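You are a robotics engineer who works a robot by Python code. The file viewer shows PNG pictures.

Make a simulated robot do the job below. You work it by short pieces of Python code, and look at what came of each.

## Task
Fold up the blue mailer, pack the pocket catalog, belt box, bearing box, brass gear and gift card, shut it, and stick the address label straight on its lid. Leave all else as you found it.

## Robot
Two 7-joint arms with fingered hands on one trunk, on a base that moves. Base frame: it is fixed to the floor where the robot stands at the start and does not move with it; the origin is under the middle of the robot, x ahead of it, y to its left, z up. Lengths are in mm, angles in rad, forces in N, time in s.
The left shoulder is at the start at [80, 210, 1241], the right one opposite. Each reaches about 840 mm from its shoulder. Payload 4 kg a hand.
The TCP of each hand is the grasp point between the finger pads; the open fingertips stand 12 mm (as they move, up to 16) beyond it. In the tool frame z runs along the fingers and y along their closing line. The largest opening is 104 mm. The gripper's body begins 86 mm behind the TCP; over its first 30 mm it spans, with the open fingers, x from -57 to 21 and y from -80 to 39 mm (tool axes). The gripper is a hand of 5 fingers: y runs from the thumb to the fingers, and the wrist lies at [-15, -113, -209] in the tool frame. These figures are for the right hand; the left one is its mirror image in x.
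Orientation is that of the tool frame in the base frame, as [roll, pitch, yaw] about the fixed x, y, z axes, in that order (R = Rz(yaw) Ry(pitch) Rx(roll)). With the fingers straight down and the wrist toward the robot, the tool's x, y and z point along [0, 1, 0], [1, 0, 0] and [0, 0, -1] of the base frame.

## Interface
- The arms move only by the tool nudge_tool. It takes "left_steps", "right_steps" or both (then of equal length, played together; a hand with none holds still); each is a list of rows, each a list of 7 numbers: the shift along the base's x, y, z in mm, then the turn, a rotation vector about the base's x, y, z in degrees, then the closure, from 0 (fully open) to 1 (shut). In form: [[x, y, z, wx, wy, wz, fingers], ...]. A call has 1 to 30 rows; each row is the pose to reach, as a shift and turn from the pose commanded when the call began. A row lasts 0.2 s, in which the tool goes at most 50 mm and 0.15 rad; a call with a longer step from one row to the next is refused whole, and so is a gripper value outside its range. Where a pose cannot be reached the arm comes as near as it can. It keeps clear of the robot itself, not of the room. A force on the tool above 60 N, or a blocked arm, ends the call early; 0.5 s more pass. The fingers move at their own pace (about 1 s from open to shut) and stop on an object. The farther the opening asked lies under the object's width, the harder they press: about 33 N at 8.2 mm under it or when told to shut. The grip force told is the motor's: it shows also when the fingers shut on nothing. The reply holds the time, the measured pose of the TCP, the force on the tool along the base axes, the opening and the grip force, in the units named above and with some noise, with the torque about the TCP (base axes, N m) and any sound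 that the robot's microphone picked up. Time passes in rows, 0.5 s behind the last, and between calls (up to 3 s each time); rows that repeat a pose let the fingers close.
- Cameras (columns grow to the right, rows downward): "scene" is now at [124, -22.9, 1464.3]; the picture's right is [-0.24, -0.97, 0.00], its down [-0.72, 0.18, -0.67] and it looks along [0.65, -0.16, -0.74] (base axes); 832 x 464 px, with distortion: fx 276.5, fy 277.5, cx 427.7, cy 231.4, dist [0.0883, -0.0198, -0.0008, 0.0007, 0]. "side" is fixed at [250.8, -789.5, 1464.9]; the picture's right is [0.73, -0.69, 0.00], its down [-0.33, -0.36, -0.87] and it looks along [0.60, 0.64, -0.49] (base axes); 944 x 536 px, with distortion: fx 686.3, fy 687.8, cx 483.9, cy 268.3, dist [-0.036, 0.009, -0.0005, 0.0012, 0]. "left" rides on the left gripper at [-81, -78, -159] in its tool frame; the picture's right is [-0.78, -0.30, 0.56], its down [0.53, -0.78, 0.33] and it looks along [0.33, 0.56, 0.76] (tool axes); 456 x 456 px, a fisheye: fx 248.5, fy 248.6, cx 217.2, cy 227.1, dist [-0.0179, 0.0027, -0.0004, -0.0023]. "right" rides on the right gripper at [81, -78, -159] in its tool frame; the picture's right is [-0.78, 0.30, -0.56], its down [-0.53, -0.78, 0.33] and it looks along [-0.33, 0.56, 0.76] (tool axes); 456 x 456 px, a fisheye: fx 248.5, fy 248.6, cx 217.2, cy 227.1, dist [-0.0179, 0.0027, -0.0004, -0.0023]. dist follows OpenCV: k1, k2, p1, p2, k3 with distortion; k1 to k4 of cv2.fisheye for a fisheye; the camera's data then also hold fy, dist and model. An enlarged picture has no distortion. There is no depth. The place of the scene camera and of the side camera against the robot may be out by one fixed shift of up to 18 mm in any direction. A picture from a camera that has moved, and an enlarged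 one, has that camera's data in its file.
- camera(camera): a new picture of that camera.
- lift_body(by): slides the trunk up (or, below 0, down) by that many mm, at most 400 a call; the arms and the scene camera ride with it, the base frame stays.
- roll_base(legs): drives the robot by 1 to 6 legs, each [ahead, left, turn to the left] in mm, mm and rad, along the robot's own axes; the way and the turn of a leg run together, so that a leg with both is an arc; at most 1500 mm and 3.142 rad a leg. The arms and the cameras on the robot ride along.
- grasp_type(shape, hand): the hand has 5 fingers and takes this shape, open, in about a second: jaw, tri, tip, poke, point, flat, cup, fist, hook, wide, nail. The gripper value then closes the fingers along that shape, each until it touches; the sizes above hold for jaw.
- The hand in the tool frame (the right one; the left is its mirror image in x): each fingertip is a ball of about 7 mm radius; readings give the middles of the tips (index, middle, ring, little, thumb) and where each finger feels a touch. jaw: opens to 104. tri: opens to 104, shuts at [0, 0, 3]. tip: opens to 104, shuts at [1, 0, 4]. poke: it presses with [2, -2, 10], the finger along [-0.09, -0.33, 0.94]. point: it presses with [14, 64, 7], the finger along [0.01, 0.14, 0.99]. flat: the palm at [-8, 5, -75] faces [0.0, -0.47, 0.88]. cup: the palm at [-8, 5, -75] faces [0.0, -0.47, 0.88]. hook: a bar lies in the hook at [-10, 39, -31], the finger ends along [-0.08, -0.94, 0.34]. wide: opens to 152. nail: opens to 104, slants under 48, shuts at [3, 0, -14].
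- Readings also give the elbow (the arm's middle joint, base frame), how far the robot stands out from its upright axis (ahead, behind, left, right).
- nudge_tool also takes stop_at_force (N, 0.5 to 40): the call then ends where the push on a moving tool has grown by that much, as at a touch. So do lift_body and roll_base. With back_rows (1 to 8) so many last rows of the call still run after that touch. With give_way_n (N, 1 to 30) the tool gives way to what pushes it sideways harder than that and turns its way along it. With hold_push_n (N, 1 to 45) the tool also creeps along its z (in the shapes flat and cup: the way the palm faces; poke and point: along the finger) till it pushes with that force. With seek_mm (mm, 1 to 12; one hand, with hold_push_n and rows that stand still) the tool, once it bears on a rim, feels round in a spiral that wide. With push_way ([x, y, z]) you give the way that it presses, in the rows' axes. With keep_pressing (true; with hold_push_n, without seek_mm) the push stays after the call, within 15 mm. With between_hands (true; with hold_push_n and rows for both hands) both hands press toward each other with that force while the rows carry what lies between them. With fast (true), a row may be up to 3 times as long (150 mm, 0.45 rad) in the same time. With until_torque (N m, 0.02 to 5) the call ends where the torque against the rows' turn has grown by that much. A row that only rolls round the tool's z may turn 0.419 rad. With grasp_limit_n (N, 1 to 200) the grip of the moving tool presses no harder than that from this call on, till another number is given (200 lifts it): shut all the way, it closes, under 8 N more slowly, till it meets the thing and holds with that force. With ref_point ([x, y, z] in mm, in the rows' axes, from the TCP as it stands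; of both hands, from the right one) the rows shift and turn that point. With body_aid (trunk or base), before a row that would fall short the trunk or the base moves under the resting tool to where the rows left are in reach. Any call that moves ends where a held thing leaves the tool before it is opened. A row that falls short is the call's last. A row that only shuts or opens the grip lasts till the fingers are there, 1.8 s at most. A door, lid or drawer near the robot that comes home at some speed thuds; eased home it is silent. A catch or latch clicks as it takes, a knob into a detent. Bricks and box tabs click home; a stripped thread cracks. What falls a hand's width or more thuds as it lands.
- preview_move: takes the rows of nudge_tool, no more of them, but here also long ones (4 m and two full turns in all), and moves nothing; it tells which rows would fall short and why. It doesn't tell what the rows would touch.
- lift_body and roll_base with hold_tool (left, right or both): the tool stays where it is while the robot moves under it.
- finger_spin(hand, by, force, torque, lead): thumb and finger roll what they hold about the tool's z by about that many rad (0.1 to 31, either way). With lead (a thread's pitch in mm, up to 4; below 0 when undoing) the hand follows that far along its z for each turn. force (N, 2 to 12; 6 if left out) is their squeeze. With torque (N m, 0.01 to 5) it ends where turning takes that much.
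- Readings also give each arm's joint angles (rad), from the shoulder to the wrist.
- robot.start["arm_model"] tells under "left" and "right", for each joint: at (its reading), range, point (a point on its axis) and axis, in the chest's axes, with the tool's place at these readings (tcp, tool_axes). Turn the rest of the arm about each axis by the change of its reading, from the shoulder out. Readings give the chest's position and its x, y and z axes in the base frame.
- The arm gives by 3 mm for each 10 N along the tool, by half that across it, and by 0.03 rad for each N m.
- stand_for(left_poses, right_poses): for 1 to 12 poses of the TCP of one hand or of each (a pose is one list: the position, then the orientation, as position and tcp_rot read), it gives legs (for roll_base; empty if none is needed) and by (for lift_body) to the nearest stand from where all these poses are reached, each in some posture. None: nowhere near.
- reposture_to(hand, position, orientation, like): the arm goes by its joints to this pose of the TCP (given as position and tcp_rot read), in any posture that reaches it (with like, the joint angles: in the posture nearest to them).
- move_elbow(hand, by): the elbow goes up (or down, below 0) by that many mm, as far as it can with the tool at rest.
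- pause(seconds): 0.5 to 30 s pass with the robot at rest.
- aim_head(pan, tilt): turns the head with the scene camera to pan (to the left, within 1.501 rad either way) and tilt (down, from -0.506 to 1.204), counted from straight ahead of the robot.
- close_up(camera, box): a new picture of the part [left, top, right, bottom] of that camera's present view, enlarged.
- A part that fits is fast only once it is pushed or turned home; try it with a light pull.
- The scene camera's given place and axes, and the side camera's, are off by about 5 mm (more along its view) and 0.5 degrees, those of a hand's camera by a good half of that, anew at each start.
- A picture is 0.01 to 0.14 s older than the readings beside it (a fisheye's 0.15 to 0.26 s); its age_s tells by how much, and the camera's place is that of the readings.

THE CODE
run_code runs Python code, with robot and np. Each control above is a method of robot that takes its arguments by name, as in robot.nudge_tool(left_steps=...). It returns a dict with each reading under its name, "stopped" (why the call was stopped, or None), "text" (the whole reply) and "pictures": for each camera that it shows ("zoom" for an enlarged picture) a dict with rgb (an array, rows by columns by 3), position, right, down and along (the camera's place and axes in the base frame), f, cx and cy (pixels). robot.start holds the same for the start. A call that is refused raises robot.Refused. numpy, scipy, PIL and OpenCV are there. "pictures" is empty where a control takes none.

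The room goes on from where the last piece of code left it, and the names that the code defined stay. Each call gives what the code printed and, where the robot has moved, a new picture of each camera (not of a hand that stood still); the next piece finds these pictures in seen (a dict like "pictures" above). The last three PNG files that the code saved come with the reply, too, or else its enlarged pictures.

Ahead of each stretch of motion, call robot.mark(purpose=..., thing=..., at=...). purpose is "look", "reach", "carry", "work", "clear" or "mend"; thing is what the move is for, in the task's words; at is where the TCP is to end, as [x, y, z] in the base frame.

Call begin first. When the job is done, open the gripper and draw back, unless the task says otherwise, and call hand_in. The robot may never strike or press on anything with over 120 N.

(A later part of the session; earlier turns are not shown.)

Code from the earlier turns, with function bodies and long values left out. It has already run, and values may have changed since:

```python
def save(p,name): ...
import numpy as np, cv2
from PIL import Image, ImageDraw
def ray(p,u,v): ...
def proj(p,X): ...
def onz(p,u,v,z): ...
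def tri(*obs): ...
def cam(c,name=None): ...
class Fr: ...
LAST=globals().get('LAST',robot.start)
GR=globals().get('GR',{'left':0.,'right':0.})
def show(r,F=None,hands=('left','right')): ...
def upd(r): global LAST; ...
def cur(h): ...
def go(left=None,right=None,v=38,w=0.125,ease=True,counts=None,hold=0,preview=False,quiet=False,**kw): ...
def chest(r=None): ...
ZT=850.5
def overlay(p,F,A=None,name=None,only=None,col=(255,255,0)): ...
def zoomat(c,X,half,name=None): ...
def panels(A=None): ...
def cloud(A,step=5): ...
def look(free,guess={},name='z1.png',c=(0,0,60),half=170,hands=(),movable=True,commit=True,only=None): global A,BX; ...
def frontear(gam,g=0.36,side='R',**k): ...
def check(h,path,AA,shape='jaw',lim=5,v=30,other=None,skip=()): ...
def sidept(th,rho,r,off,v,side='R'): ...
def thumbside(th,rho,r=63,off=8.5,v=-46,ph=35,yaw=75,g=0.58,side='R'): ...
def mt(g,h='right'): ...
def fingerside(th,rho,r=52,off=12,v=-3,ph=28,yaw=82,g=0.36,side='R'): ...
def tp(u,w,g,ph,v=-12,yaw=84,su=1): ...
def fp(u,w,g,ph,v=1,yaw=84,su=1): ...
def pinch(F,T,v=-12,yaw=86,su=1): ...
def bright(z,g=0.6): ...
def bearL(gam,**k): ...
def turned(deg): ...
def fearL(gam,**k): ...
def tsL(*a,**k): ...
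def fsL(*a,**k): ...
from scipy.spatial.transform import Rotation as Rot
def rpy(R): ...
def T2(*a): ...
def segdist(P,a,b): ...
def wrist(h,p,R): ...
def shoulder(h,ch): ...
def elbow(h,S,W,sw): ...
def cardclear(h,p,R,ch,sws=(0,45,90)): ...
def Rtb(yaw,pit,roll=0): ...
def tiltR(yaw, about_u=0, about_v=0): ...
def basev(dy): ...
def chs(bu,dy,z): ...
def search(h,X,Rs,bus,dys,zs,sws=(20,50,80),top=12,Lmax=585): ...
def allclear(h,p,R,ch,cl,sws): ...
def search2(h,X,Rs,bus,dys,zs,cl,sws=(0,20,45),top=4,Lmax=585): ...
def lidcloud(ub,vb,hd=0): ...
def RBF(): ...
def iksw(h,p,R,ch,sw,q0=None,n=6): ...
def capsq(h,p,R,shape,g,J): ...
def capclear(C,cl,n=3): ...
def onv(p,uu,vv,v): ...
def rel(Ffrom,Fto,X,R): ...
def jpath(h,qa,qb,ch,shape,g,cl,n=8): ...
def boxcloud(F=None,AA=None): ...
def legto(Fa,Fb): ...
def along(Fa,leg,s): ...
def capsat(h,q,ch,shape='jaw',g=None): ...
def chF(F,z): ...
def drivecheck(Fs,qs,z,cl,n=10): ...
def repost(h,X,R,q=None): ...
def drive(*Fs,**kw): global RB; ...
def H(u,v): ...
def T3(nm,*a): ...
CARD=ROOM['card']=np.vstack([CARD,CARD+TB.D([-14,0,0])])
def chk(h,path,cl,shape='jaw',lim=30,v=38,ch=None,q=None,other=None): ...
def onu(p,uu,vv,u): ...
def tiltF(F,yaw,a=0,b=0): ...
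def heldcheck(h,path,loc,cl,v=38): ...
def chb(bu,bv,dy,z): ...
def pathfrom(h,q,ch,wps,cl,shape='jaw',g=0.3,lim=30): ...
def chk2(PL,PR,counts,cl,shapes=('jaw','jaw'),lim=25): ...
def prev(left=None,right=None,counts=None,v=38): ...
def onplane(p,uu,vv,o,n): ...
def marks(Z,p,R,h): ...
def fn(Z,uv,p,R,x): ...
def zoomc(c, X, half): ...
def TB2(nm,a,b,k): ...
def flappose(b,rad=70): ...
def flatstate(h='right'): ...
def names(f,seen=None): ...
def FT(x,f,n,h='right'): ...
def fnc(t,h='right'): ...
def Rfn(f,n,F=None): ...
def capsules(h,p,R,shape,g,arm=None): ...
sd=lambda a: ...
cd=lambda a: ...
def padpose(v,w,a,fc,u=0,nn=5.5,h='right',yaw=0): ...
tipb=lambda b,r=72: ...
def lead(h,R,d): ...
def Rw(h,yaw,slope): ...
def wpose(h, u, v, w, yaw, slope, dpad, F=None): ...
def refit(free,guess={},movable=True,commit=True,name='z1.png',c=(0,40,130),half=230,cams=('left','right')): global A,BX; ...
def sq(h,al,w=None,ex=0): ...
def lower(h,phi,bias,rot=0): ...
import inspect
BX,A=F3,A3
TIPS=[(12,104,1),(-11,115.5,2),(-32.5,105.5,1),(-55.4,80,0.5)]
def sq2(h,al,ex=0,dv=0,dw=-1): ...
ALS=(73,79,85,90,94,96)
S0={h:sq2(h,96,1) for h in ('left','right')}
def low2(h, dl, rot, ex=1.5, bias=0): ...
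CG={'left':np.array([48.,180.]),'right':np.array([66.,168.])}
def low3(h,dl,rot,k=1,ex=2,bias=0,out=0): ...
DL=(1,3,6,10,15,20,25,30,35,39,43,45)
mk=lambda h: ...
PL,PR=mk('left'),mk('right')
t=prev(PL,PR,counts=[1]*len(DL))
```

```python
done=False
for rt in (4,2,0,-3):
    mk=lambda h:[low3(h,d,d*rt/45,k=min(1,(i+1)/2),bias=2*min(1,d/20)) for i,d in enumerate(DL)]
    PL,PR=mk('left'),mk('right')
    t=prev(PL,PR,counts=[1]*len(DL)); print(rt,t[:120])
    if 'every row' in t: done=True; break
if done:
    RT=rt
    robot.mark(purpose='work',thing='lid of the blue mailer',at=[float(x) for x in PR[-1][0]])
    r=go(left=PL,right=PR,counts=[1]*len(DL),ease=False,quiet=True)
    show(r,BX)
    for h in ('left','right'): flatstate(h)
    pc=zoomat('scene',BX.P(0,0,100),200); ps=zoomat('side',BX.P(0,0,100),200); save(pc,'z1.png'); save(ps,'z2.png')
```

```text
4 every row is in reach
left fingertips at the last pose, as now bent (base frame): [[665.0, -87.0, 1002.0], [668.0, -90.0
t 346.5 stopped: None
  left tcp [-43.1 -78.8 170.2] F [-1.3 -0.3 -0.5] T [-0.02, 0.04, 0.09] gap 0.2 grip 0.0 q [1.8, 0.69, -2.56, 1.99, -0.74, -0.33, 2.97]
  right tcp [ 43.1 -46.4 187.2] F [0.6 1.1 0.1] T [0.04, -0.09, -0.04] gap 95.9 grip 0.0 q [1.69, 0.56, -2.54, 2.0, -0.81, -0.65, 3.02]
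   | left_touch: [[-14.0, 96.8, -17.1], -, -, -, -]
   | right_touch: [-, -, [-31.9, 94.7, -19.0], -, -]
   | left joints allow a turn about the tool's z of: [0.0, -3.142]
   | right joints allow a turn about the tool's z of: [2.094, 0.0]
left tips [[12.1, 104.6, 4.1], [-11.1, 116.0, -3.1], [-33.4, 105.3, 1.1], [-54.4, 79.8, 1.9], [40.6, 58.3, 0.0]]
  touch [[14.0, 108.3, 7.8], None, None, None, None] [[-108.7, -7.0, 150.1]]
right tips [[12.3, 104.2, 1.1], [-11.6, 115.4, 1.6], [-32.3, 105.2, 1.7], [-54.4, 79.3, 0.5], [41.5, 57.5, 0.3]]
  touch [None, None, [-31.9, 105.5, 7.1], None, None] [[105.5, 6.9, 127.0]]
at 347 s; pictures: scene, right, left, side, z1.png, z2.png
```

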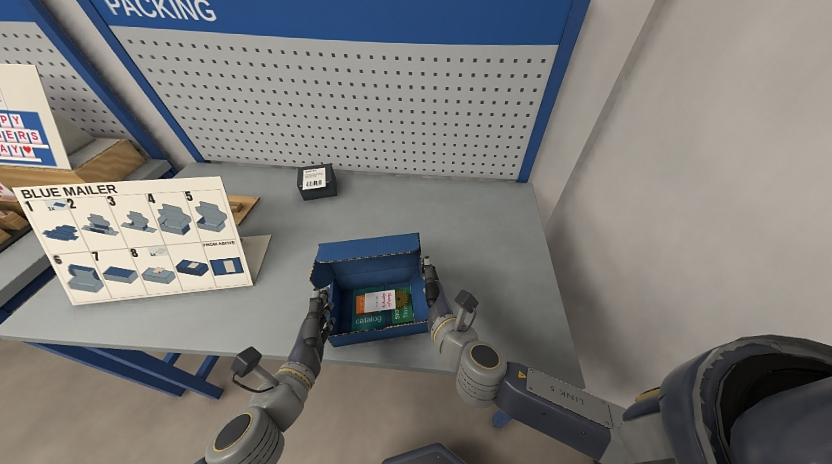

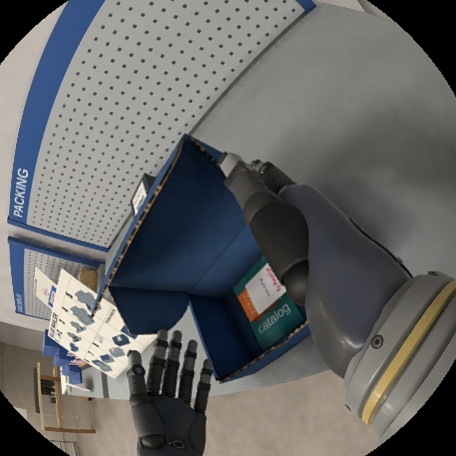

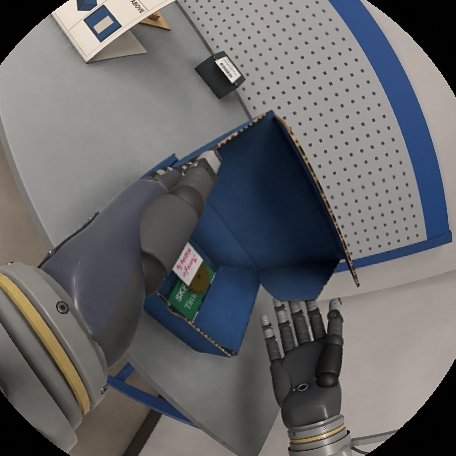

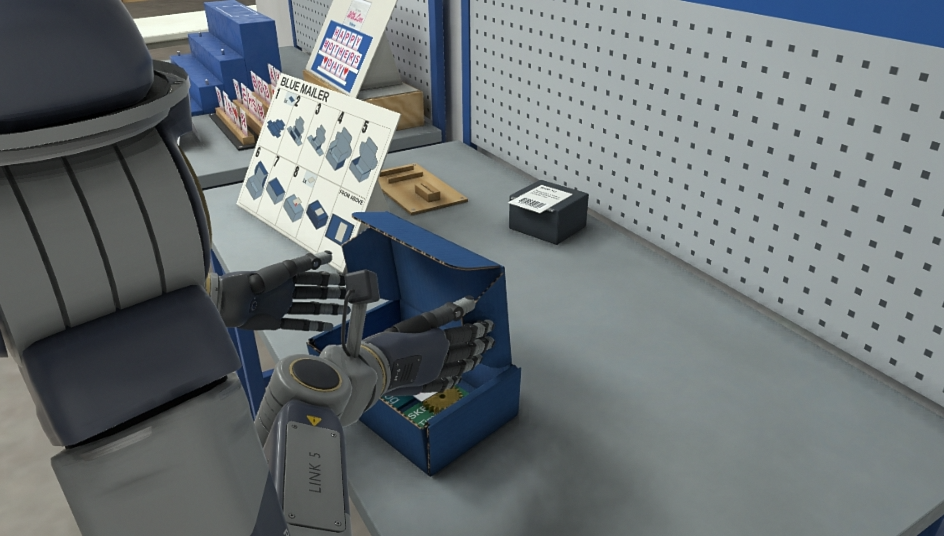

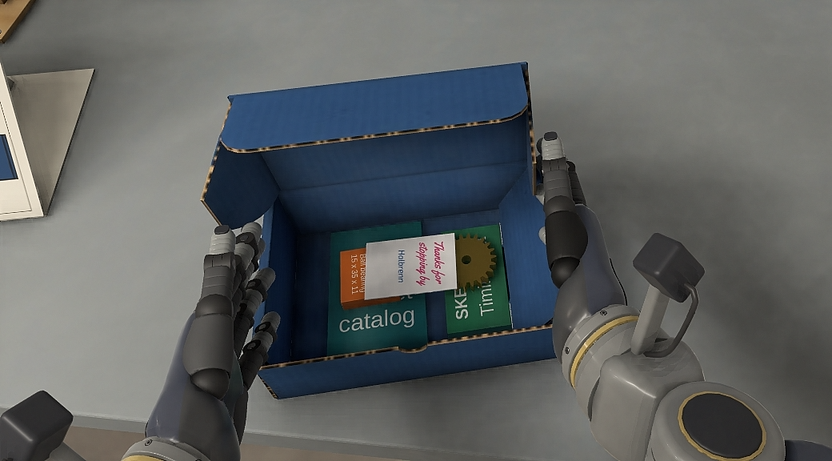

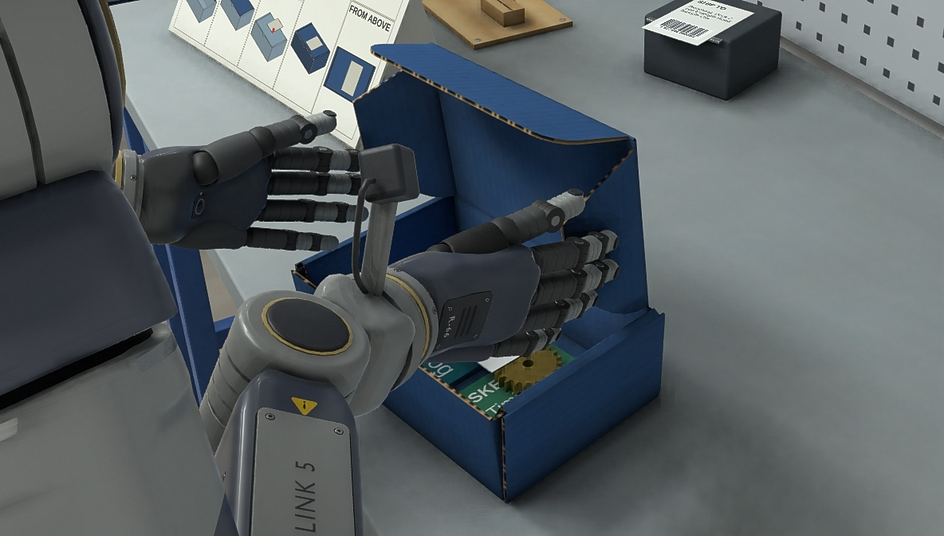

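```python
pc=zoomat('scene',BX.P(0,0,110),170); ps=zoomat('side',BX.P(0,0,110),170); pl=cam('left'); pr=cam('right')
zl=zoomat('right',BX.P(-110,0,140),90); zr=zoomat('left',BX.P(110,10,130),90); zs=zoomat('scene',BX.P(-115,10,140),80)
def up(p,n=500): 
    im=Image.fromarray(bright(p['rgb']) if False else p['rgb'].astype(np.uint8)); return np.array(im.resize((int(im.width*n/im.height),n),Image.LANCZOS))
Image.fromarray(np.hstack([up(zl),up(zr)])).save('z1.png'); save(zs,'z2.png')
Ag={**A,'back':88,'lid':14,'wingR':93,'wingL':75}
Image.fromarray(np.vstack([cv2.resize(overlay(pc,BX,Ag),(944,525)),overlay(ps,BX,Ag)])).save('z3.png')
```

```text
at 347 s; pictures: z1.png, z2.png, z3.png
```

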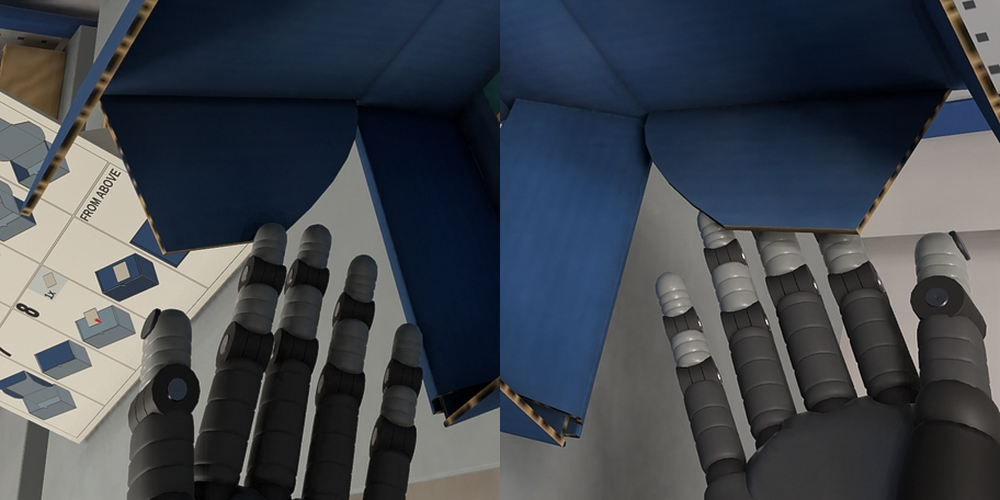

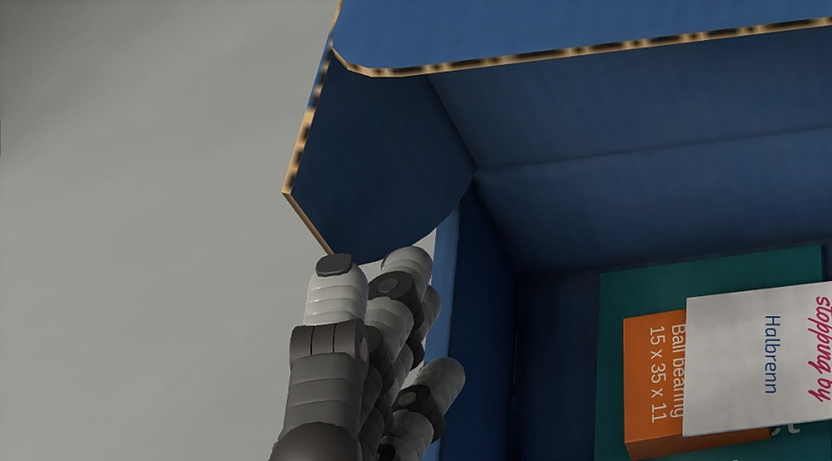

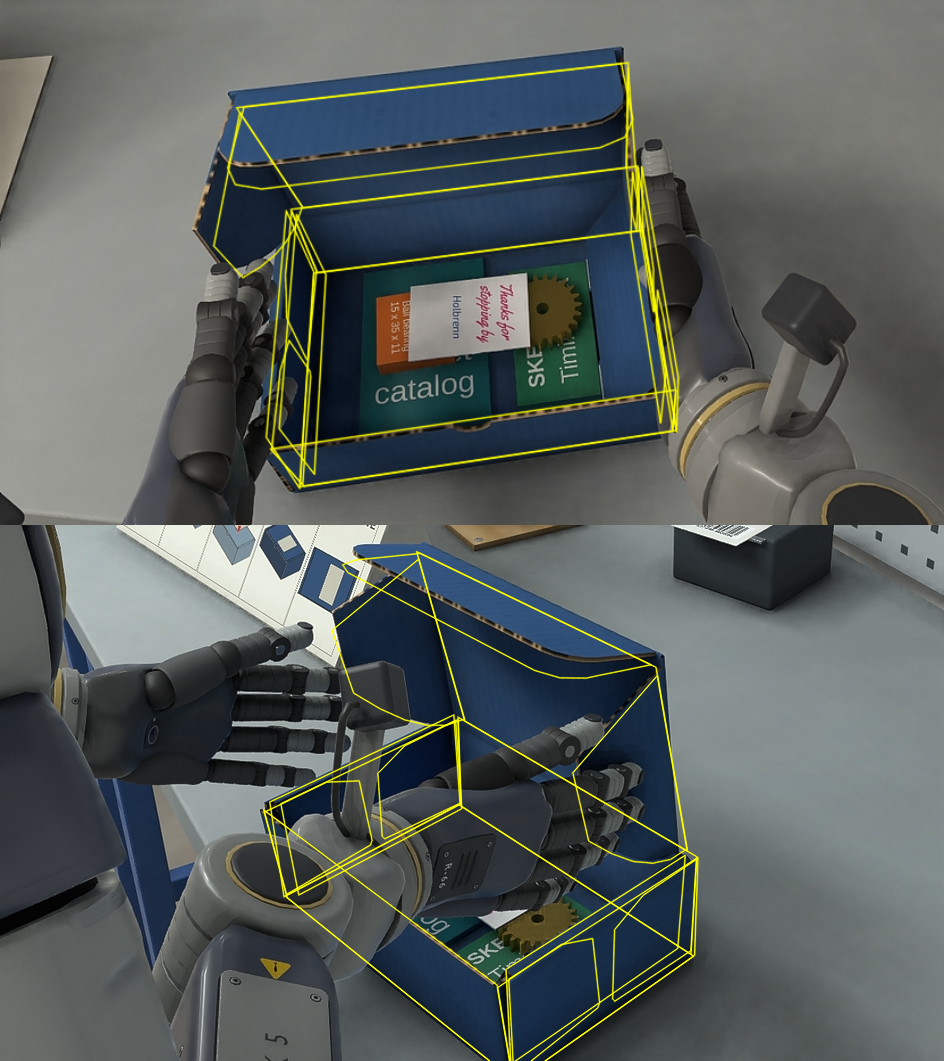

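```python
from scipy.optimize import least_squares
print(pc['rgb'].shape,ps['rgb'].shape,zl['rgb'].shape)
def ptfit(obs,F,AA,free,mov=True):
    def mk(x): 
        F2=Fr(F.o[:2]+F.D([x[0],x[1],0])[:2],F.a+np.radians(x[2]),F.o[2]); return F2,{**AA,**{k:x[3+i] for i,k in enumerate(free)}}
    def res(x):
        F2,A2=mk(x); Pn=panels(A2); r=[]
        for p,k,i,uv in obs:
            X=F2.P(Pn[k][i] if isinstance(k,str) else np.array(k,float)); d=np.linalg.norm(X-np.array(p['position']))
            r+=list((np.array(proj(p,X)).ravel()[:2]-np.array(uv))*d/p['f'])
        return np.array(r+[x[j]*(0.01 if mov else 10) for j in range(3)])
    s=least_squares(res,[0,0,0]+[AA[k] for k in free],loss='soft_l1',f_scale=2); F2,A2=mk(s.x)
    print('shift',s.x[:3].round(1),{k:round(float(A2[k]),1) for k in free},'res',np.round(res(s.x)[:-3].reshape(-1,2),1).tolist()); return F2,A2
k1=832/944; k2=456/500
obs=[(pc,'lid',3,(232*k1,95*k1)),(pc,'lid',2,(621*k1,50*k1)),(pc,'wingL',6,(195*k1,230*k1)),(pc,'flap',5,(247*k1,164*k1)),(pc,'flap',4,(590*k1,122*k1)),(pc,(-122,-78.5,0),0,(292*k1,492*k1)),
 (ps,'lid',2,(665,133)),(ps,'flap',4,(562,132)),(ps,'wingL',6,(334,88)),(ps,(122,78.5,0),0,(697,425)),
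 (zl,'wingL',6,(163*k2,253*k2)),(zl,'wingL',7,(104*k2,98*k2)),(zl,'wingL',0,(357*k2,101*k2)),
 (zr,'wingR',6,(360*k2,233*k2)),(zr,'wingR',5,(222*k2,228*k2)),(zr,'wingR',7,(448*k2,92*k2)),(zr,'wingR',0,(147*k2,115*k2))]
F3,A3=ptfit(obs,BX,Ag,('back','lid','wingL','wingR','flap'))
Image.fromarray(np.vstack([cv2.resize(overlay(pc,F3,A3),(944,525)),overlay(ps,F3,A3)])).save('z3.png')
Image.fromarray(np.hstack([overlay(zl,F3,A3),overlay(zr,F3,A3)])).save('z1.png')
```

```text
(461, 832, 3) (536, 944, 3) (456, 456, 3)
shift [-1.8  0.9  0.9] {'back': 97.1, 'lid': -2.7, 'wingL': 72.0, 'wingR': 93.5, 'flap': 67.7} res [[-0.5, 0.9], [-0.1, -1.4], [1.8, 1.8], [4.4, 1.2], [1.7, -0.2], [3.1, -1.5], [-0.7, -1.3], [-8.5, -4.1], [-4.5, -0.5], [-0.8, 2.1], [-7.3, -0.6], [-4.9, -7.3], [-1.3, -1.9], [-1.1, -0.1], [-1.0, 1.6], [-2.2, -3.3], [-2.9, 0.4]]
at 347 s; pictures: z3.png, z1.png
```

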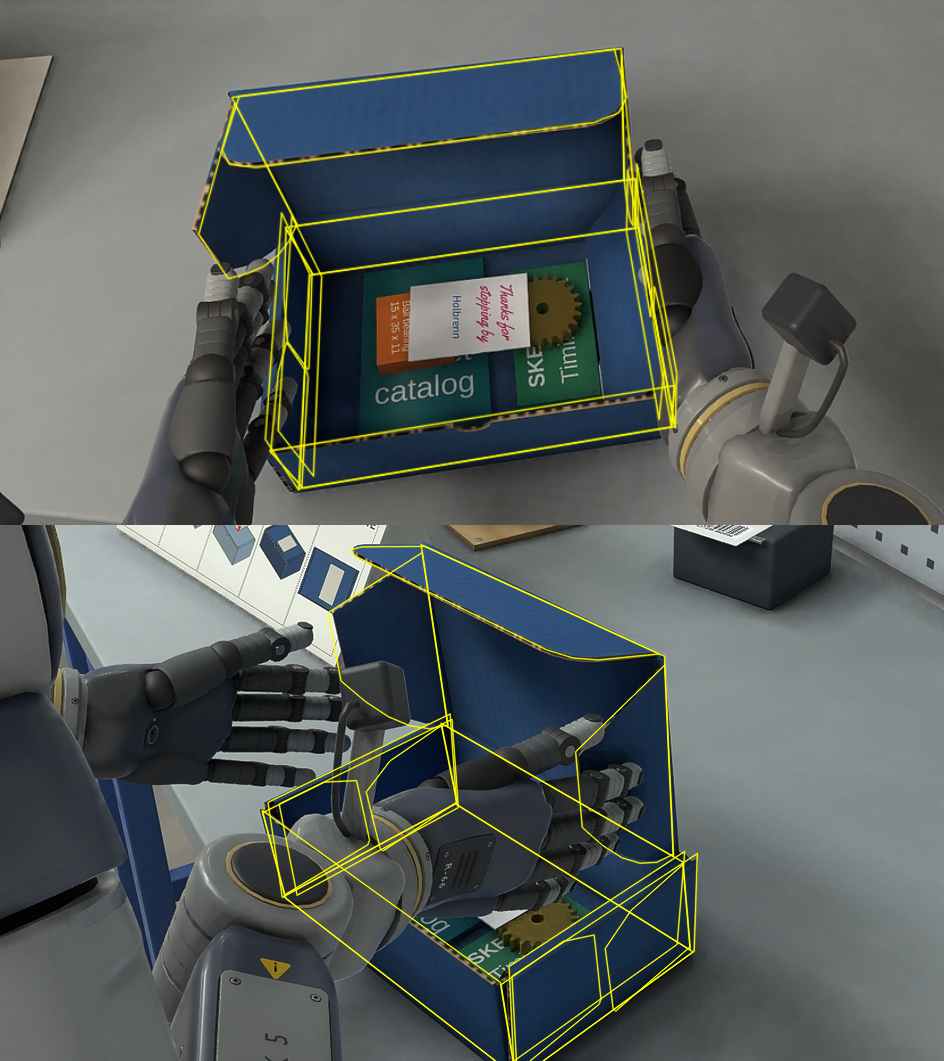

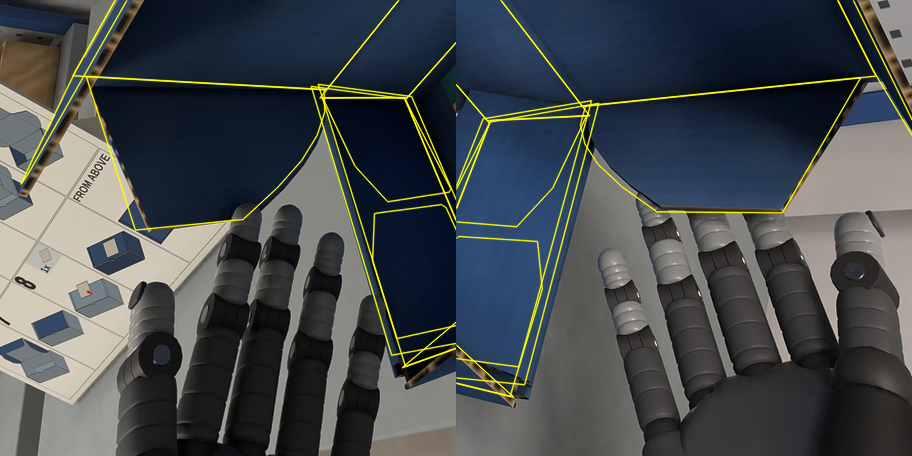

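```python
a=zoomat('right',BX.P(-113,65,85),40); b=zoomat('left',BX.P(110,65,85),40); c=zoomat('side',BX.P(112,70,75),50); d=zoomat('scene',BX.P(-115,65,85),45)
g=lambda p:(255*(p['rgb']/255.)**0.55).astype(np.uint8)
Image.fromarray(np.hstack([g(a),g(b)])).save('z1.png'); Image.fromarray(g(c)).save('z2.png'); Image.fromarray(g(d)).save('z3.png')
```

```text
at 347 s; pictures: z1.png, z2.png, z3.png
```

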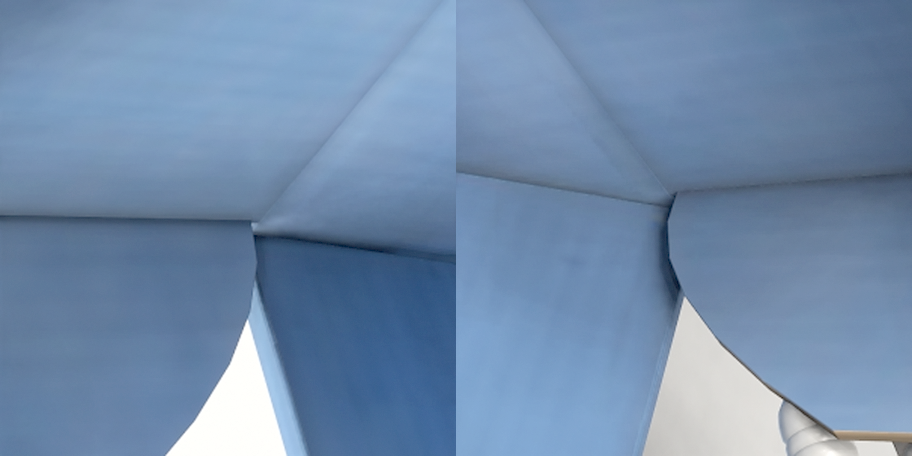

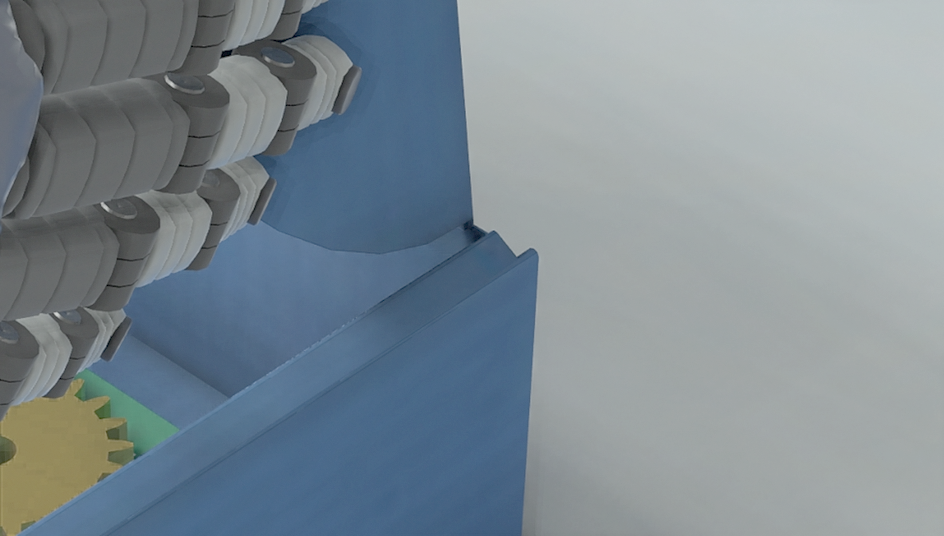

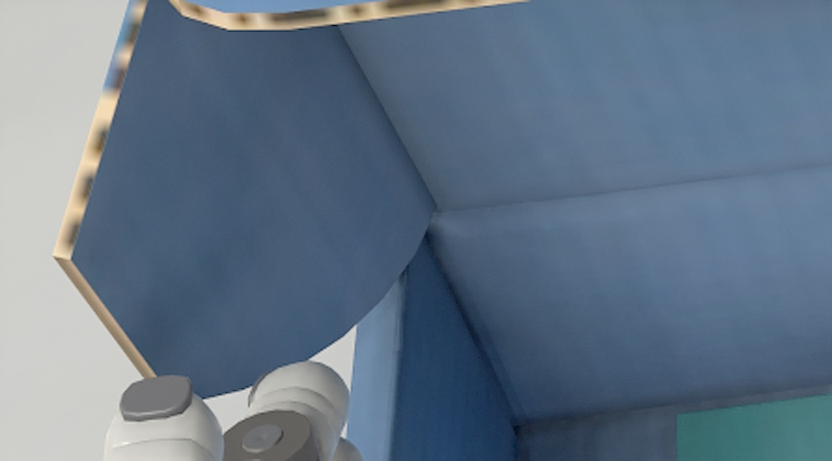

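```python
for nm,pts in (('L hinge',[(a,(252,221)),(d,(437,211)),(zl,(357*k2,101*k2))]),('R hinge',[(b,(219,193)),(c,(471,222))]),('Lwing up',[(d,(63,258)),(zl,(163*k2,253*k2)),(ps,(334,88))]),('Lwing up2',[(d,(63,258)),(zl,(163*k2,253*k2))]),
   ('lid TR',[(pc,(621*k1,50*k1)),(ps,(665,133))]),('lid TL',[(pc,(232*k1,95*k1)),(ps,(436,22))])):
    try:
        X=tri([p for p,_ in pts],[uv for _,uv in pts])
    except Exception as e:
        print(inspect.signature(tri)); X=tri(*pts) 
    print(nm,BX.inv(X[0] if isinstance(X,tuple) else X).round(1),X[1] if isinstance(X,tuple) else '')
print(BX.inv(onz(c,(537,252),ZT+83.5)) if True else '')
```

```text
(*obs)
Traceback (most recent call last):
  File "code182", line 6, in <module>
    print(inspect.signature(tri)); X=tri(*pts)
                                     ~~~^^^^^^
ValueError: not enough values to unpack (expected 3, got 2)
at 347 s; pictures: none, as the robot has not moved
```

```python
def tri2(pts):
    Am=np.zeros((3,3)); bm=np.zeros(3); L=[]
    for p,uv in pts:
        dd=np.array(ray(p,*uv)); dd=dd[1] if dd.ndim==2 else dd; dd=dd/np.linalg.norm(dd); M=np.eye(3)-np.outer(dd,dd); Am+=M; bm+=M@np.array(p['position']); L.append((M,np.array(p['position'])))
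    X=np.linalg.solve(Am,bm); return X,[round(float(np.linalg.norm(M@(X-o))),1) for M,o in L]
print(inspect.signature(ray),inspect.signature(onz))
for nm,pts in (('L hinge',[(a,(252,221)),(d,(437,211))]),('R hinge',[(b,(219,193)),(c,(471,222))]),('Lwing up',[(d,(63,258)),(zl,(163*k2,253*k2)),(ps,(334,88))]),('Lwing up2',[(d,(63,258)),(zl,(163*k2,253*k2))]),
   ('lid TR',[(pc,(621*k1,50*k1)),(ps,(665,133))]),('lid TL',[(pc,(232*k1,95*k1)),(ps,(436,22))])):
    X,e=tri2(pts); print(nm,BX.inv(X).round(1),e)
print(BX.inv(onz(c,537,252,ZT+83.5)).round(1), BX.inv(onz(d,515,425,ZT+3)).round(1), BX.inv(onz(pc,292*k1,492*k1,ZT)).round(1))
```

```text
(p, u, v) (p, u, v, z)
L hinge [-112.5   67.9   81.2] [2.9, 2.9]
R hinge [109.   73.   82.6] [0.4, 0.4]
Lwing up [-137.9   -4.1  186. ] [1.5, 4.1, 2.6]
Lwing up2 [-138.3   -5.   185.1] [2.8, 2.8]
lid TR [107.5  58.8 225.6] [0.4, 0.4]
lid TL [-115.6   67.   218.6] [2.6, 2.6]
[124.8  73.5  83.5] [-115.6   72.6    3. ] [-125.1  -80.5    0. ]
at 347 s; pictures: none, as the robot has not moved
```

```python
BX=Fr(BX.P(-1.5,-4,0)[:2],BX.a+np.radians(0.5),ZT); A={**A,'back':90,'lid':6,'wingL':69,'wingR':94,'flap':65}
I3=np.eye(3); Jd=np.zeros((8,3))
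for g_ in (0,0.35):
    print(g_,[(nm,np.round(a_).tolist(),np.round(b_).tolist(),r_) for nm,a_,b_,r_ in capsq('left',np.zeros(3),I3,'jaw',g_,Jd)])
print(BX.inv(chest()[0]).round(), [BX.inv(np.array(LAST[h+'_elbow'])).round() for h in ('left','right')])
```

```text
0 [('flange', [15.0, -62.0, -140.0], [15.0, -114.0, -209.0], 37), ('camera', [-81.0, -78.0, -159.0], [-84.0, -82.0, -166.0], 23), ('camarm', [-81.0, -78.0, -159.0], [-20.0, -85.0, -170.0], 10), ('palm', [-5.0, -45.0, -115.0], [-6.0, 22.0, -80.0], 17), ('palm', [38.0, -45.0, -115.0], [42.0, 20.0, -82.0], 17), ('palm', [16.0, -45.0, -115.0], [16.0, 24.0, -82.0], 19), ('thumbtip', [0.0, -59.0, 2.0], [0.0, -53.0, -15.0], 7.5), ('thumb', [0.0, -53.0, -15.0], [0.0, -42.0, -50.0], 10), ('thumbbase', [0.0, -40.0, -55.0], [0.0, -28.0, -85.0], 15), ('indextip', [-6.0, 59.0, 3.0], [-6.0, 60.0, -9.0], 7.5), ('index', [-6.0, 60.0, -9.0], [-6.0, 60.0, -36.0], 8), ('index', [-6.0, 60.0, -36.0], [-6.0, 30.0, -78.0], 9), ('middletip', [11.0, 59.0, 4.0], [11.0, 60.0, -8.0], 7.5), ('middle', [11.0, 60.0, -8.0], [11.0, 60.0, -36.0], 8), ('middle', [11.0, 60.0, -36.0], [11.0, 30.0, -78.0], 9), ('ringtip', [28.0, 59.0, 0.0], [28.0, 60.0, -12.0], 7.5), ('ring', [28.0, 60.0, -12.0], [28.0, 60.0, -36.0], 8), ('ring', [28.0, 60.0, -36.0], [28.0, 30.0, -78.0], 9), ('littletip', [43.0, 59.0, -15.0], [43.0, 60.0, -27.0], 7.5), ('little', [43.0, 60.0, -27.0], [43.0, 60.0, -44.0], 8), ('little', [43.0, 60.0, -44.0], [43.0, 30.0, -78.0], 9), ('upperarm', [0.0, 0.0, 0.0], [0.0, 0.0, 0.0], 58), ('forearm', [0.0, 0.0, 0.0], [0.0, 0.0, 0.0], 50), ('wrist', [0.0, 0.0, 0.0], [0.0, 0.0, 0.0], 56), ('elbow', [0.0, 0.0, 0.0], [0.0, 0.0, 0.0], 68)]
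0.35 [('flange', [15.0, -62.0, -140.0], [15.0, -114.0, -209.0], 37), ('camera', [-81.0, -78.0, -159.0], [-84.0, -82.0, -166.0], 23), ('camarm', [-81.0, -78.0, -159.0], [-20.0, -85.0, -170.0], 10), ('palm', [-5.0, -45.0, -115.0], [-6.0, 22.0, -80.0], 17), ('palm', [38.0, -45.0, -115.0], [42.0, 20.0, -82.0], 17), ('palm', [16.0, -45.0, -115.0], [16.0, 24.0, -82.0], 19), ('thumbtip', [0.0, -41.0, 2.0], [0.0, -41.0, -14.0], 7.5), ('thumb', [0.0, -41.0, -14.0], [0.0, -38.0, -50.0], 10), ('thumbbase', [0.0, -36.0, -55.0], [0.0, -28.0, -85.0], 15), ('indextip', [-6.0, 41.0, 3.0], [-6.0, 46.0, -9.0], 7.5), ('index', [-6.0, 46.0, -9.0], [-6.0, 52.0, -36.0], 8), ('index', [-6.0, 52.0, -36.0], [-6.0, 30.0, -78.0], 9), ('middletip', [11.0, 41.0, 4.0], [11.0, 46.0, -8.0], 7.5), ('middle', [11.0, 46.0, -8.0], [11.0, 52.0, -36.0], 8), ('middle', [11.0, 52.0, -36.0], [11.0, 30.0, -78.0], 9), ('ringtip', [28.0, 41.0, 0.0], [28.0, 46.0, -12.0], 7.5), ('ring', [28.0, 46.0, -12.0], [28.0, 52.0, -36.0], 8), ('ring', [28.0, 52.0, -36.0], [28.0, 30.0, -78.0], 9), ('littletip', [43.0, 41.0, -15.0], [43.0, 46.0, -27.0], 7.5), ('little', [43.0, 46.0, -27.0], [43.0, 52.0, -44.0], 8), ('little', [43.0, 52.0, -44.0], [43.0, 30.0, -78.0], 9), ('upperarm', [0.0, 0.0, 0.0], [0.0, 0.0, 0.0], 58), ('forearm', [0.0, 0.0, 0.0], [0.0, 0.0, 0.0], 50), ('wrist', [0.0, 0.0, 0.0], [0.0, 0.0, 0.0], 56), ('elbow', [0.0, 0.0, 0.0], [0.0, 0.0, 0.0], 68)]
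[  39. -481.  478.] [array([-365., -493.,  260.]), array([ 415., -405.,  235.])]
at 347 s; pictures: none, as the robot has not moved
```

```python
HV=77.; HW=79.5
def Lp(u,s,d,ph,hv=None): hv=HV if hv is None else hv; return np.array([u,hv-s*cd(ph)-d*sd(ph),HW+s*sd(ph)-d*cd(ph)])
def Li(X,ph,hv=None):
    hv=HV if hv is None else hv; y,z=X[1]-hv,X[2]-HW; return np.array([X[0],-y*cd(ph)+z*sd(ph),-y*sd(ph)-z*cd(ph)])
def jt(h,g):
    y=7+52*(1-g); m=1 if h=='right' else -1
    return np.array([6*m,y,3.3]),np.array([0,-y-0.7,2.4])
def corner(ph,si,yaw,a,b,g,ut=-117.3,di=-8.5):
    R=tiltF(BX,yaw,a,b); ti,tt_=jt('left',g)
    p=BX.P(Lp(0,si,di,ph))-R@ti; u=BX.inv(p+R@tt_)[0]; p=p+BX.D([ut-u,0,0])
    return p,R,g
def lidc(ph,wl=92,wr=94,fl=65):
    C=cloud({**A,'back':90,'lid':90-ph,'wingL':wl,'wingR':wr,'flap':fl},4); return np.vstack([BX.P(v) for v in C.values()])
CL={ph:lidc(ph) for ph in (84,65,45,35)}
def ev(P,ph):
    p,R,g=P; C=[c for c in capsq('left',p,R,'jaw',g,Jd) if c[0] not in ('upperarm','forearm','wrist','elbow')]
    ti,tt_=jt('left',g); cc=capclear([c for c in C if c[0] not in ('thumbtip','indextip')],CL[ph],2)
    return Li(BX.inv(p+R@tt_),ph).round()[1:].tolist(),round(BX.inv(p+R@ti)[0]),cc,BX.inv(p+R@np.array([15,-113,-209])).round().tolist()
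print(BX.inv(BX.o+tiltF(BX,-50,0,0)[:,1]).round(2),BX.inv(BX.o+tiltF(BX,-50,0,10)[:,2]).round(2))
for yaw in (-50,-60):
  for g_ in (0.3,0.4):
    for a_,b_ in ((0,-10),(0,-20),(10,-10),(10,-20),(-8,-20)):
        print(yaw,g_,a_,b_,ev(corner(84,132,yaw,a_,b_,g_),84),'\n      ',ev(corner(45,122,yaw,a_+20,b_,g_),45))
```

```text
[0.8 0.6 0. ] [-0.2 -0.  -1. ]
-50 0.3 0 -10 ([126.0, 44.0], -47, [(5, 'index'), (5, 'thumb')], [-215.0, -13.0, 398.0]) 
       ([136.0, 46.0], -50, [(4, 'thumb'), (9, 'index')], [-211.0, -155.0, 317.0])
-50 0.3 0 -20 ([114.0, 45.0], -50, [(4, 'thumb'), (5, 'index')], [-248.0, -13.0, 366.0]) 
       ([128.0, 54.0], -56, [(9, 'index'), (10, 'middletip')], [-240.0, -155.0, 287.0])
-50 0.3 10 -10 ([117.0, 44.0], -49, [(1, 'thumbbase'), (2, 'thumb')], [-214.0, -48.0, 380.0]) 
       ([128.0, 50.0], -52, [(4, 'thumb'), (7, 'index')], [-208.0, -183.0, 288.0])
-50 0.3 10 -20 ([106.0, 46.0], -53, [(3, 'index'), (4, 'thumb')], [-245.0, -48.0, 349.0]) 
       ([120.0, 57.0], -59, [(6, 'thumb'), (7, 'index')], [-233.0, -183.0, 259.0])
-50 0.3 -8 -20 ([121.0, 44.0], -48, [(5, 'thumb'), (6, 'index')], [-249.0, 18.0, 375.0]) 
       ([134.0, 51.0], -54, [(9, 'middletip'), (10, 'index')], [-244.0, -130.0, 305.0])
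-50 0.4 0 -10 ([127.0, 37.0], -55, [(6, 'index'), (6, 'thumb')], [-219.0, -9.0, 398.0]) 
       ([134.0, 39.0], -58, [(6, 'thumb'), (10, 'index')], [-215.0, -152.0, 318.0])
-50 0.4 0 -20 ([116.0, 38.0], -58, [(5, 'thumb'), (6, 'index')], [-252.0, -9.0, 367.0]) 
       ([127.0, 46.0], -63, [(8, 'thumb'), (10, 'index')], [-243.0, -152.0, 289.0])
-50 0.4 10 -10 ([119.0, 38.0], -57, [(3, 'index'), (3, 'thumb')], [-218.0, -45.0, 381.0]) 
       ([127.0, 42.0], -59, [(7, 'thumb'), (8, 'index')], [-211.0, -180.0, 290.0])
-50 0.4 10 -20 ([109.0, 39.0], -61, [(4, 'index'), (5, 'thumb')], [-249.0, -45.0, 351.0]) 
       ([120.0, 49.0], -66, [(6, 'thumb'), (8, 'index')], [-236.0, -180.0, 262.0])
-50 0.4 -8 -20 ([122.0, 37.0], -56, [(5, 'thumb'), (7, 'index')], [-253.0, 21.0, 376.0]) 
       ([132.0, 44.0], -61, [(9, 'middletip'), (10, 'thumb')], [-248.0, -127.0, 307.0])
-60 0.3 0 -10 ([123.0, 31.0], -40, [(2, 'thumb'), (4, 'index')], [-220.0, 12.0, 395.0]) 
       ([130.0, 36.0], -42, [(4, 'thumb'), (8, 'index')], [-217.0, -132.0, 323.0])
-60 0.3 0 -20 ([110.0, 33.0], -43, [(3, 'thumb'), (4, 'index')], [-253.0, 12.0, 361.0]) 
       ([121.0, 45.0], -47, [(4, 'thumb'), (8, 'index')], [-246.0, -132.0, 290.0])
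-60 0.3 10 -10 ([117.0, 31.0], -41, [(0, 'thumb'), (2, 'index')], [-219.0, -24.0, 382.0]) 
       ([123.0, 38.0], -43, [(2, 'thumb'), (6, 'index')], [-213.0, -161.0, 298.0])
-60 0.3 10 -20 ([104.0, 33.0], -45, [(2, 'index'), (3, 'thumb')], [-250.0, -24.0, 348.0]) 
       ([115.0, 47.0], -50, [(3, 'thumb'), (6, 'index')], [-239.0, -161.0, 266.0])
-60 0.3 -8 -20 ([115.0, 32.0], -41, [(3, 'thumb'), (6, 'index')], [-253.0, 42.0, 367.0]) 
       ([125.0, 42.0], -46, [(4, 'thumb'), (10, 'index')], [-250.0, -106.0, 305.0])
-60 0.4 0 -10 ([124.0, 26.0], -48, [(3, 'thumb'), (5, 'index')], [-225.0, 14.0, 396.0]) 
       ([128.0, 30.0], -50, [(4, 'thumb'), (9, 'index')], [-221.0, -130.0, 324.0])
-60 0.4 0 -20 ([113.0, 27.0], -51, [(4, 'thumb'), (5, 'index')], [-257.0, 14.0, 363.0]) 
       ([120.0, 38.0], -55, [(4, 'thumb'), (9, 'index')], [-250.0, -130.0, 292.0])
-60 0.4 10 -10 ([119.0, 26.0], -49, [(2, 'thumb'), (3, 'index')], [-223.0, -22.0, 383.0]) 
       ([123.0, 32.0], -51, [(2, 'thumb'), (7, 'index')], [-218.0, -159.0, 300.0])
-60 0.4 10 -20 ([107.0, 27.0], -53, [(3, 'index'), (4, 'thumb')], [-254.0, -22.0, 350.0]) 
       ([115.0, 40.0], -57, [(4, 'thumb'), (7, 'index')], [-243.0, -159.0, 269.0])
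-60 0.4 -8 -20 ([117.0, 26.0], -50, [(4, 'thumb'), (6, 'index')], [-257.0, 44.0, 368.0]) 
       ([124.0, 36.0], -54, [(5, 'thumb'), (10, 'index')], [-254.0, -104.0, 307.0])
at 347 s; pictures: none, as the robot has not moved
```

```python
CYW,CB,CGJ=-48,-22,0.32
def slerp(R0,R1,t): return Rot.from_rotvec(Rot.from_matrix(R1@R0.T).as_rotvec()*t).as_matrix()@R0
G0=corner(84,126,CYW,0,CB,CGJ); print(ev(G0,84),BX.inv(G0[0]).round())
APP=(G0[0]+BX.D([-70,12,62]),G0[1],0.0)
p0,R0=cur('left')
ti_=FT(-11,115,0,'left'); tip0=p0+R0@ti_
tipA=APP[0]+APP[1]@ti_
print(BX.inv(tip0).round(),BX.inv(tipA).round())
way=[(tip0+BX.D([-6,-22,8]),0.0),(tip0+BX.D([-45,-25,35]),0.15),(tip0+BX.D([-60,20,95]),0.5),(tipA+BX.D([-20,-30,0]),0.85)]
PL=[(X-slerp(R0,APP[1],t)@ti_,slerp(R0,APP[1],t),0.0) for X,t in way]+[APP]
BOXC=boxcloud(BX,A)
print(chk('left',PL,np.vstack([BOXC,CARD]),'flat',lim=14))
print(prev(PL,None)[:400])
SW=[corner(ph,si,CYW,a_,CB,CGJ) for ph,si,a_ in ((84,126,0),(75,124,6),(65,121,13),(55,118,20),(45,115,26),(38,113,30))]
for P,ph in zip(SW,(84,75,65,55,45,38)):
    if ph not in CL: CL[ph]=lidc(ph)
    print(ph,ev(P,ph))
def prevlong(h,poses):
    p0,R0=cur(h); return robot.preview_move(**{h+'_steps':[[*map(float,a-p0),*map(float,np.degrees(Rot.from_matrix(b@R0.T).as_rotvec())),float(c)] for a,b,c in poses]})['text']
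print(prevlong('left',PL+SW)[:500])
```

```text
([107.0, 46.0], -54, [(4, 'thumb'), (5, 'index')], [-254.0, -16.0, 354.0]) [-89.  48. 195.]
[-113.   -6.  124.] [-100.  140.  304.]
[-509.   24.  176.] [(15, 'littletip'), (22, 'little')] 4 1 None
[-524.    7.  180.] [(26, 'indextip'), (26, 'middletip')] 3 1 None
[-541.   -6.  183.] [(29, 'middletip'), (30, 'indextip')] 2 1 None
rows 17 worst (15, 'littletip') end q [0.91, 1.58, -1.81, 1.34, -0.58, 0.75, 2.22] elbow [-845. -247.  487.]
(True, 15)
left hand would fall short: row 1, 2, 3, 4, 5 (row 1: joint 3, 7 at its end (1 is at the shoulder); short by 16.0 mm and 0.0 rad; another posture of the arm reaches the last pose; with body_aid the robot looks for a place from which the rows are in reach)
left fingertips at the last pose, as now bent (base frame): [[788.0, -103.0, 1159.0], [813.0, -98.0, 1155.0], [822.0, -75.0, 1151.0], [823.0, -4
84 ([107.0, 46.0], -54, [(4, 'thumb'), (5, 'index')], [-254.0, -16.0, 354.0])
75 ([109.0, 50.0], -56, [(5, 'thumb'), (6, 'index')], [-252.0, -57.0, 340.0])
65 ([111.0, 53.0], -59, [(5, 'thumb'), (7, 'index')], [-249.0, -100.0, 318.0])
55 ([113.0, 56.0], -61, [(5, 'thumb'), (7, 'index')], [-245.0, -139.0, 289.0])
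45 ([116.0, 58.0], -63, [(5, 'thumb'), (8, 'index')], [-240.0, -171.0, 259.0])
38 ([119.0, 58.0], -64, [(6, 'thumb'), (8, 'index')], [-237.0, -189.0, 237.0])
left hand would fall short: row 1, 2, 3 (row 1: joint 3, 7 at its end (1 is at the shoulder); short by 22.0 mm and 0.0 rad; another posture of the arm reaches the last pose; with body_aid the robot looks for a place from which the rows are in reach)
left fingertips at the last pose, as now bent (base frame): [[682.0, -163.0, 1058.0], [705.0, -153.0, 1066.0], [711.0, -129.0, 1066.0], [706.0, -97.0, 1064.0], [629.0, -157.0, 1053.0]]
at 347 s; pictures: scene, side
```

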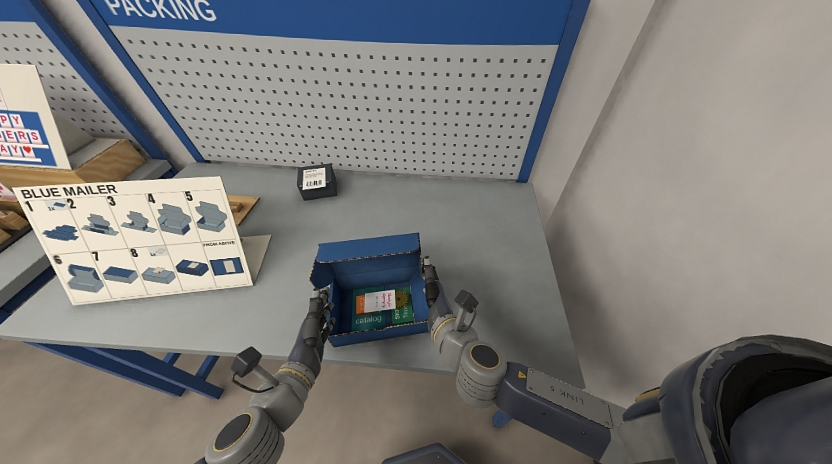

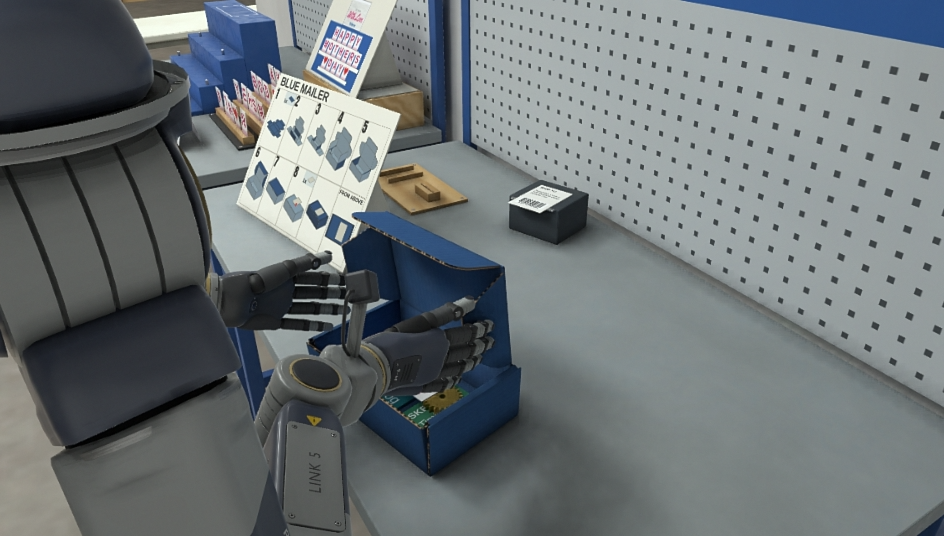

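```python
Ru=lambda a_: Rot.from_rotvec(np.radians(a_)*BX.D([1,0,0])).as_matrix()
ok=False
for pit in (-14,-20,-26):
    R1=Ru(pit)@R0
    way=[(tip0+BX.D([-6,-24,14]),R1),(tip0+BX.D([-48,-24,40]),slerp(R1,APP[1],0.17)),(tip0+BX.D([-62,20,98]),slerp(R1,APP[1],0.5)),(tipA+BX.D([-20,-30,0]),slerp(R1,APP[1],0.85))]
    PL=[(X-R@ti_,R,0.0) for X,R in way]+[APP]
    t=prev(PL,None); print(pit,t[:200])
    if 'every row' in t: ok=True; break
o=chk('left',PL,np.vstack([BOXC,CARD]),'flat',lim=14); print(o)
if ok and o[1]>=9:
    robot.mark(purpose='mend',thing='left wing and lid of the blue mailer',at=[float(x) for x in APP[0]])
    r=go(left=PL,quiet=True); show(r,BX)
    r=upd(robot.grasp_type(shape='jaw',hand='left')); GR['left']=0; print(r['stopped'])
```

```text
-14 every row is in reach
left fingertips at the last pose, as now bent (base frame): [[788.0, -103.0, 1159.0], [813.0, -98.0, 1155.0], [822.0, -75.0, 1151.0], [823.0, -43.0, 1149.0], [740.0, -87.0, 1179.
rows 19 worst (15, 'littletip') end q [0.91, 1.59, -1.81, 1.34, -0.58, 0.75, 2.22] elbow [-845. -247.  487.]
(True, 15)
t 351.1 stopped: None
  left tcp [-159.7   60.7  258.7] F [-0.3  0.3 -0.8] T [-0.02, 0.01, 0.02] gap 0.2 grip 0.1 q [0.91, 1.63, -1.86, 1.34, -0.49, 0.74, 2.16]
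  right tcp [ 44.3 -42.7 187.3] F [ 1.4 -0.3  0.4] T [-0.02, -0.09, -0.06] gap 95.9 grip 0.1 q [1.69, 0.57, -2.55, 2.0, -0.82, -0.65, 3.02]
   | right_touch: [-, -, [-30.9, 96.4, -19.1], -, -]
   | left joints allow a turn about the tool's z of: [1.571, -0.175]
None
at 352 s; pictures: scene, left, side
```

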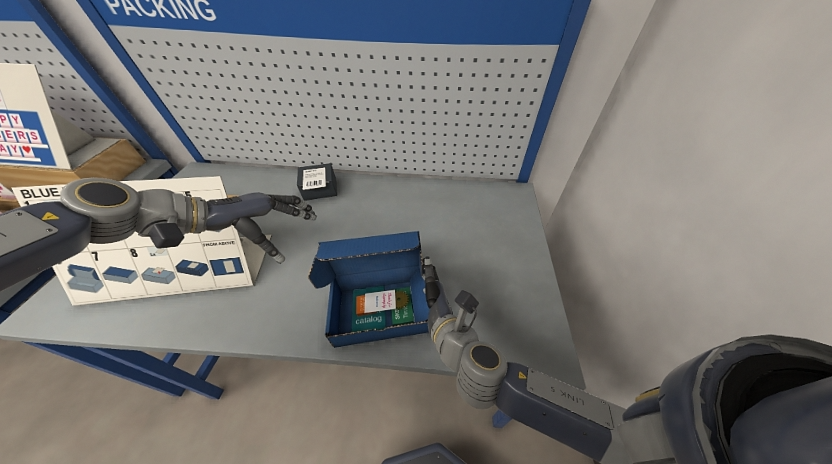

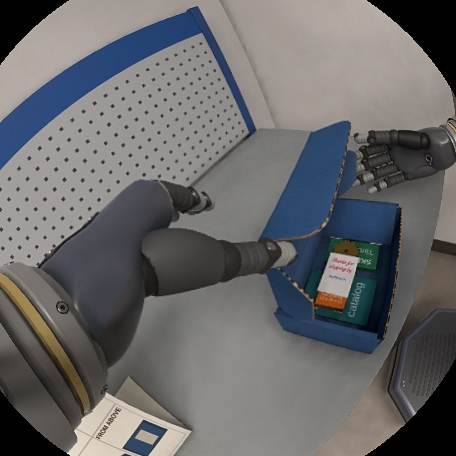

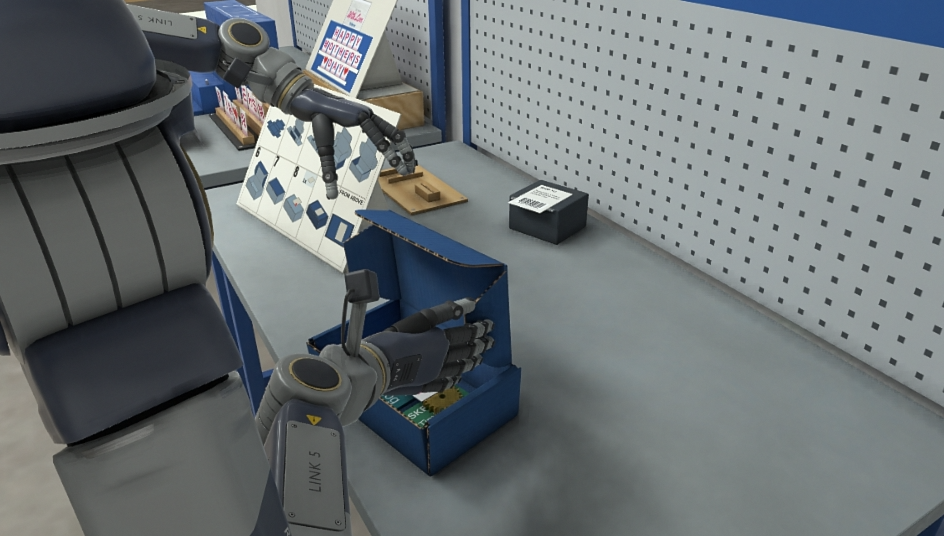

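```python
pc=zoomat('scene',BX.P(0,20,120),170); ps=zoomat('side',BX.P(0,20,120),170); zl=zoomat('left',BX.P(-20,20,150),150); zr=zoomat('left',BX.P(110,10,150),70); zq=zoomat('right',BX.P(-110,20,150),100)
Ag={**A,'lid':4,'wingL':62}
Image.fromarray(np.vstack([cv2.resize(overlay(pc,BX,Ag),(944,523)),overlay(ps,BX,Ag)])).save('z3.png')
Image.fromarray(np.hstack([overlay(zl,BX,Ag),overlay(zr,BX,Ag),overlay(zq,BX,Ag)])).save('z1.png'); flatstate('right')
```

```text
right tips [[12.3, 104.2, 1.1], [-11.6, 115.4, 1.6], [-33.3, 105.9, 0.7], [-54.4, 79.3, 0.5], [39.5, 59.0, 0.5]]
  touch [None, None, [-31.0, 106.9, 6.5], None, None] [[107.7, 11.2, 127.0]]
at 352 s; pictures: z3.png, z1.png
```

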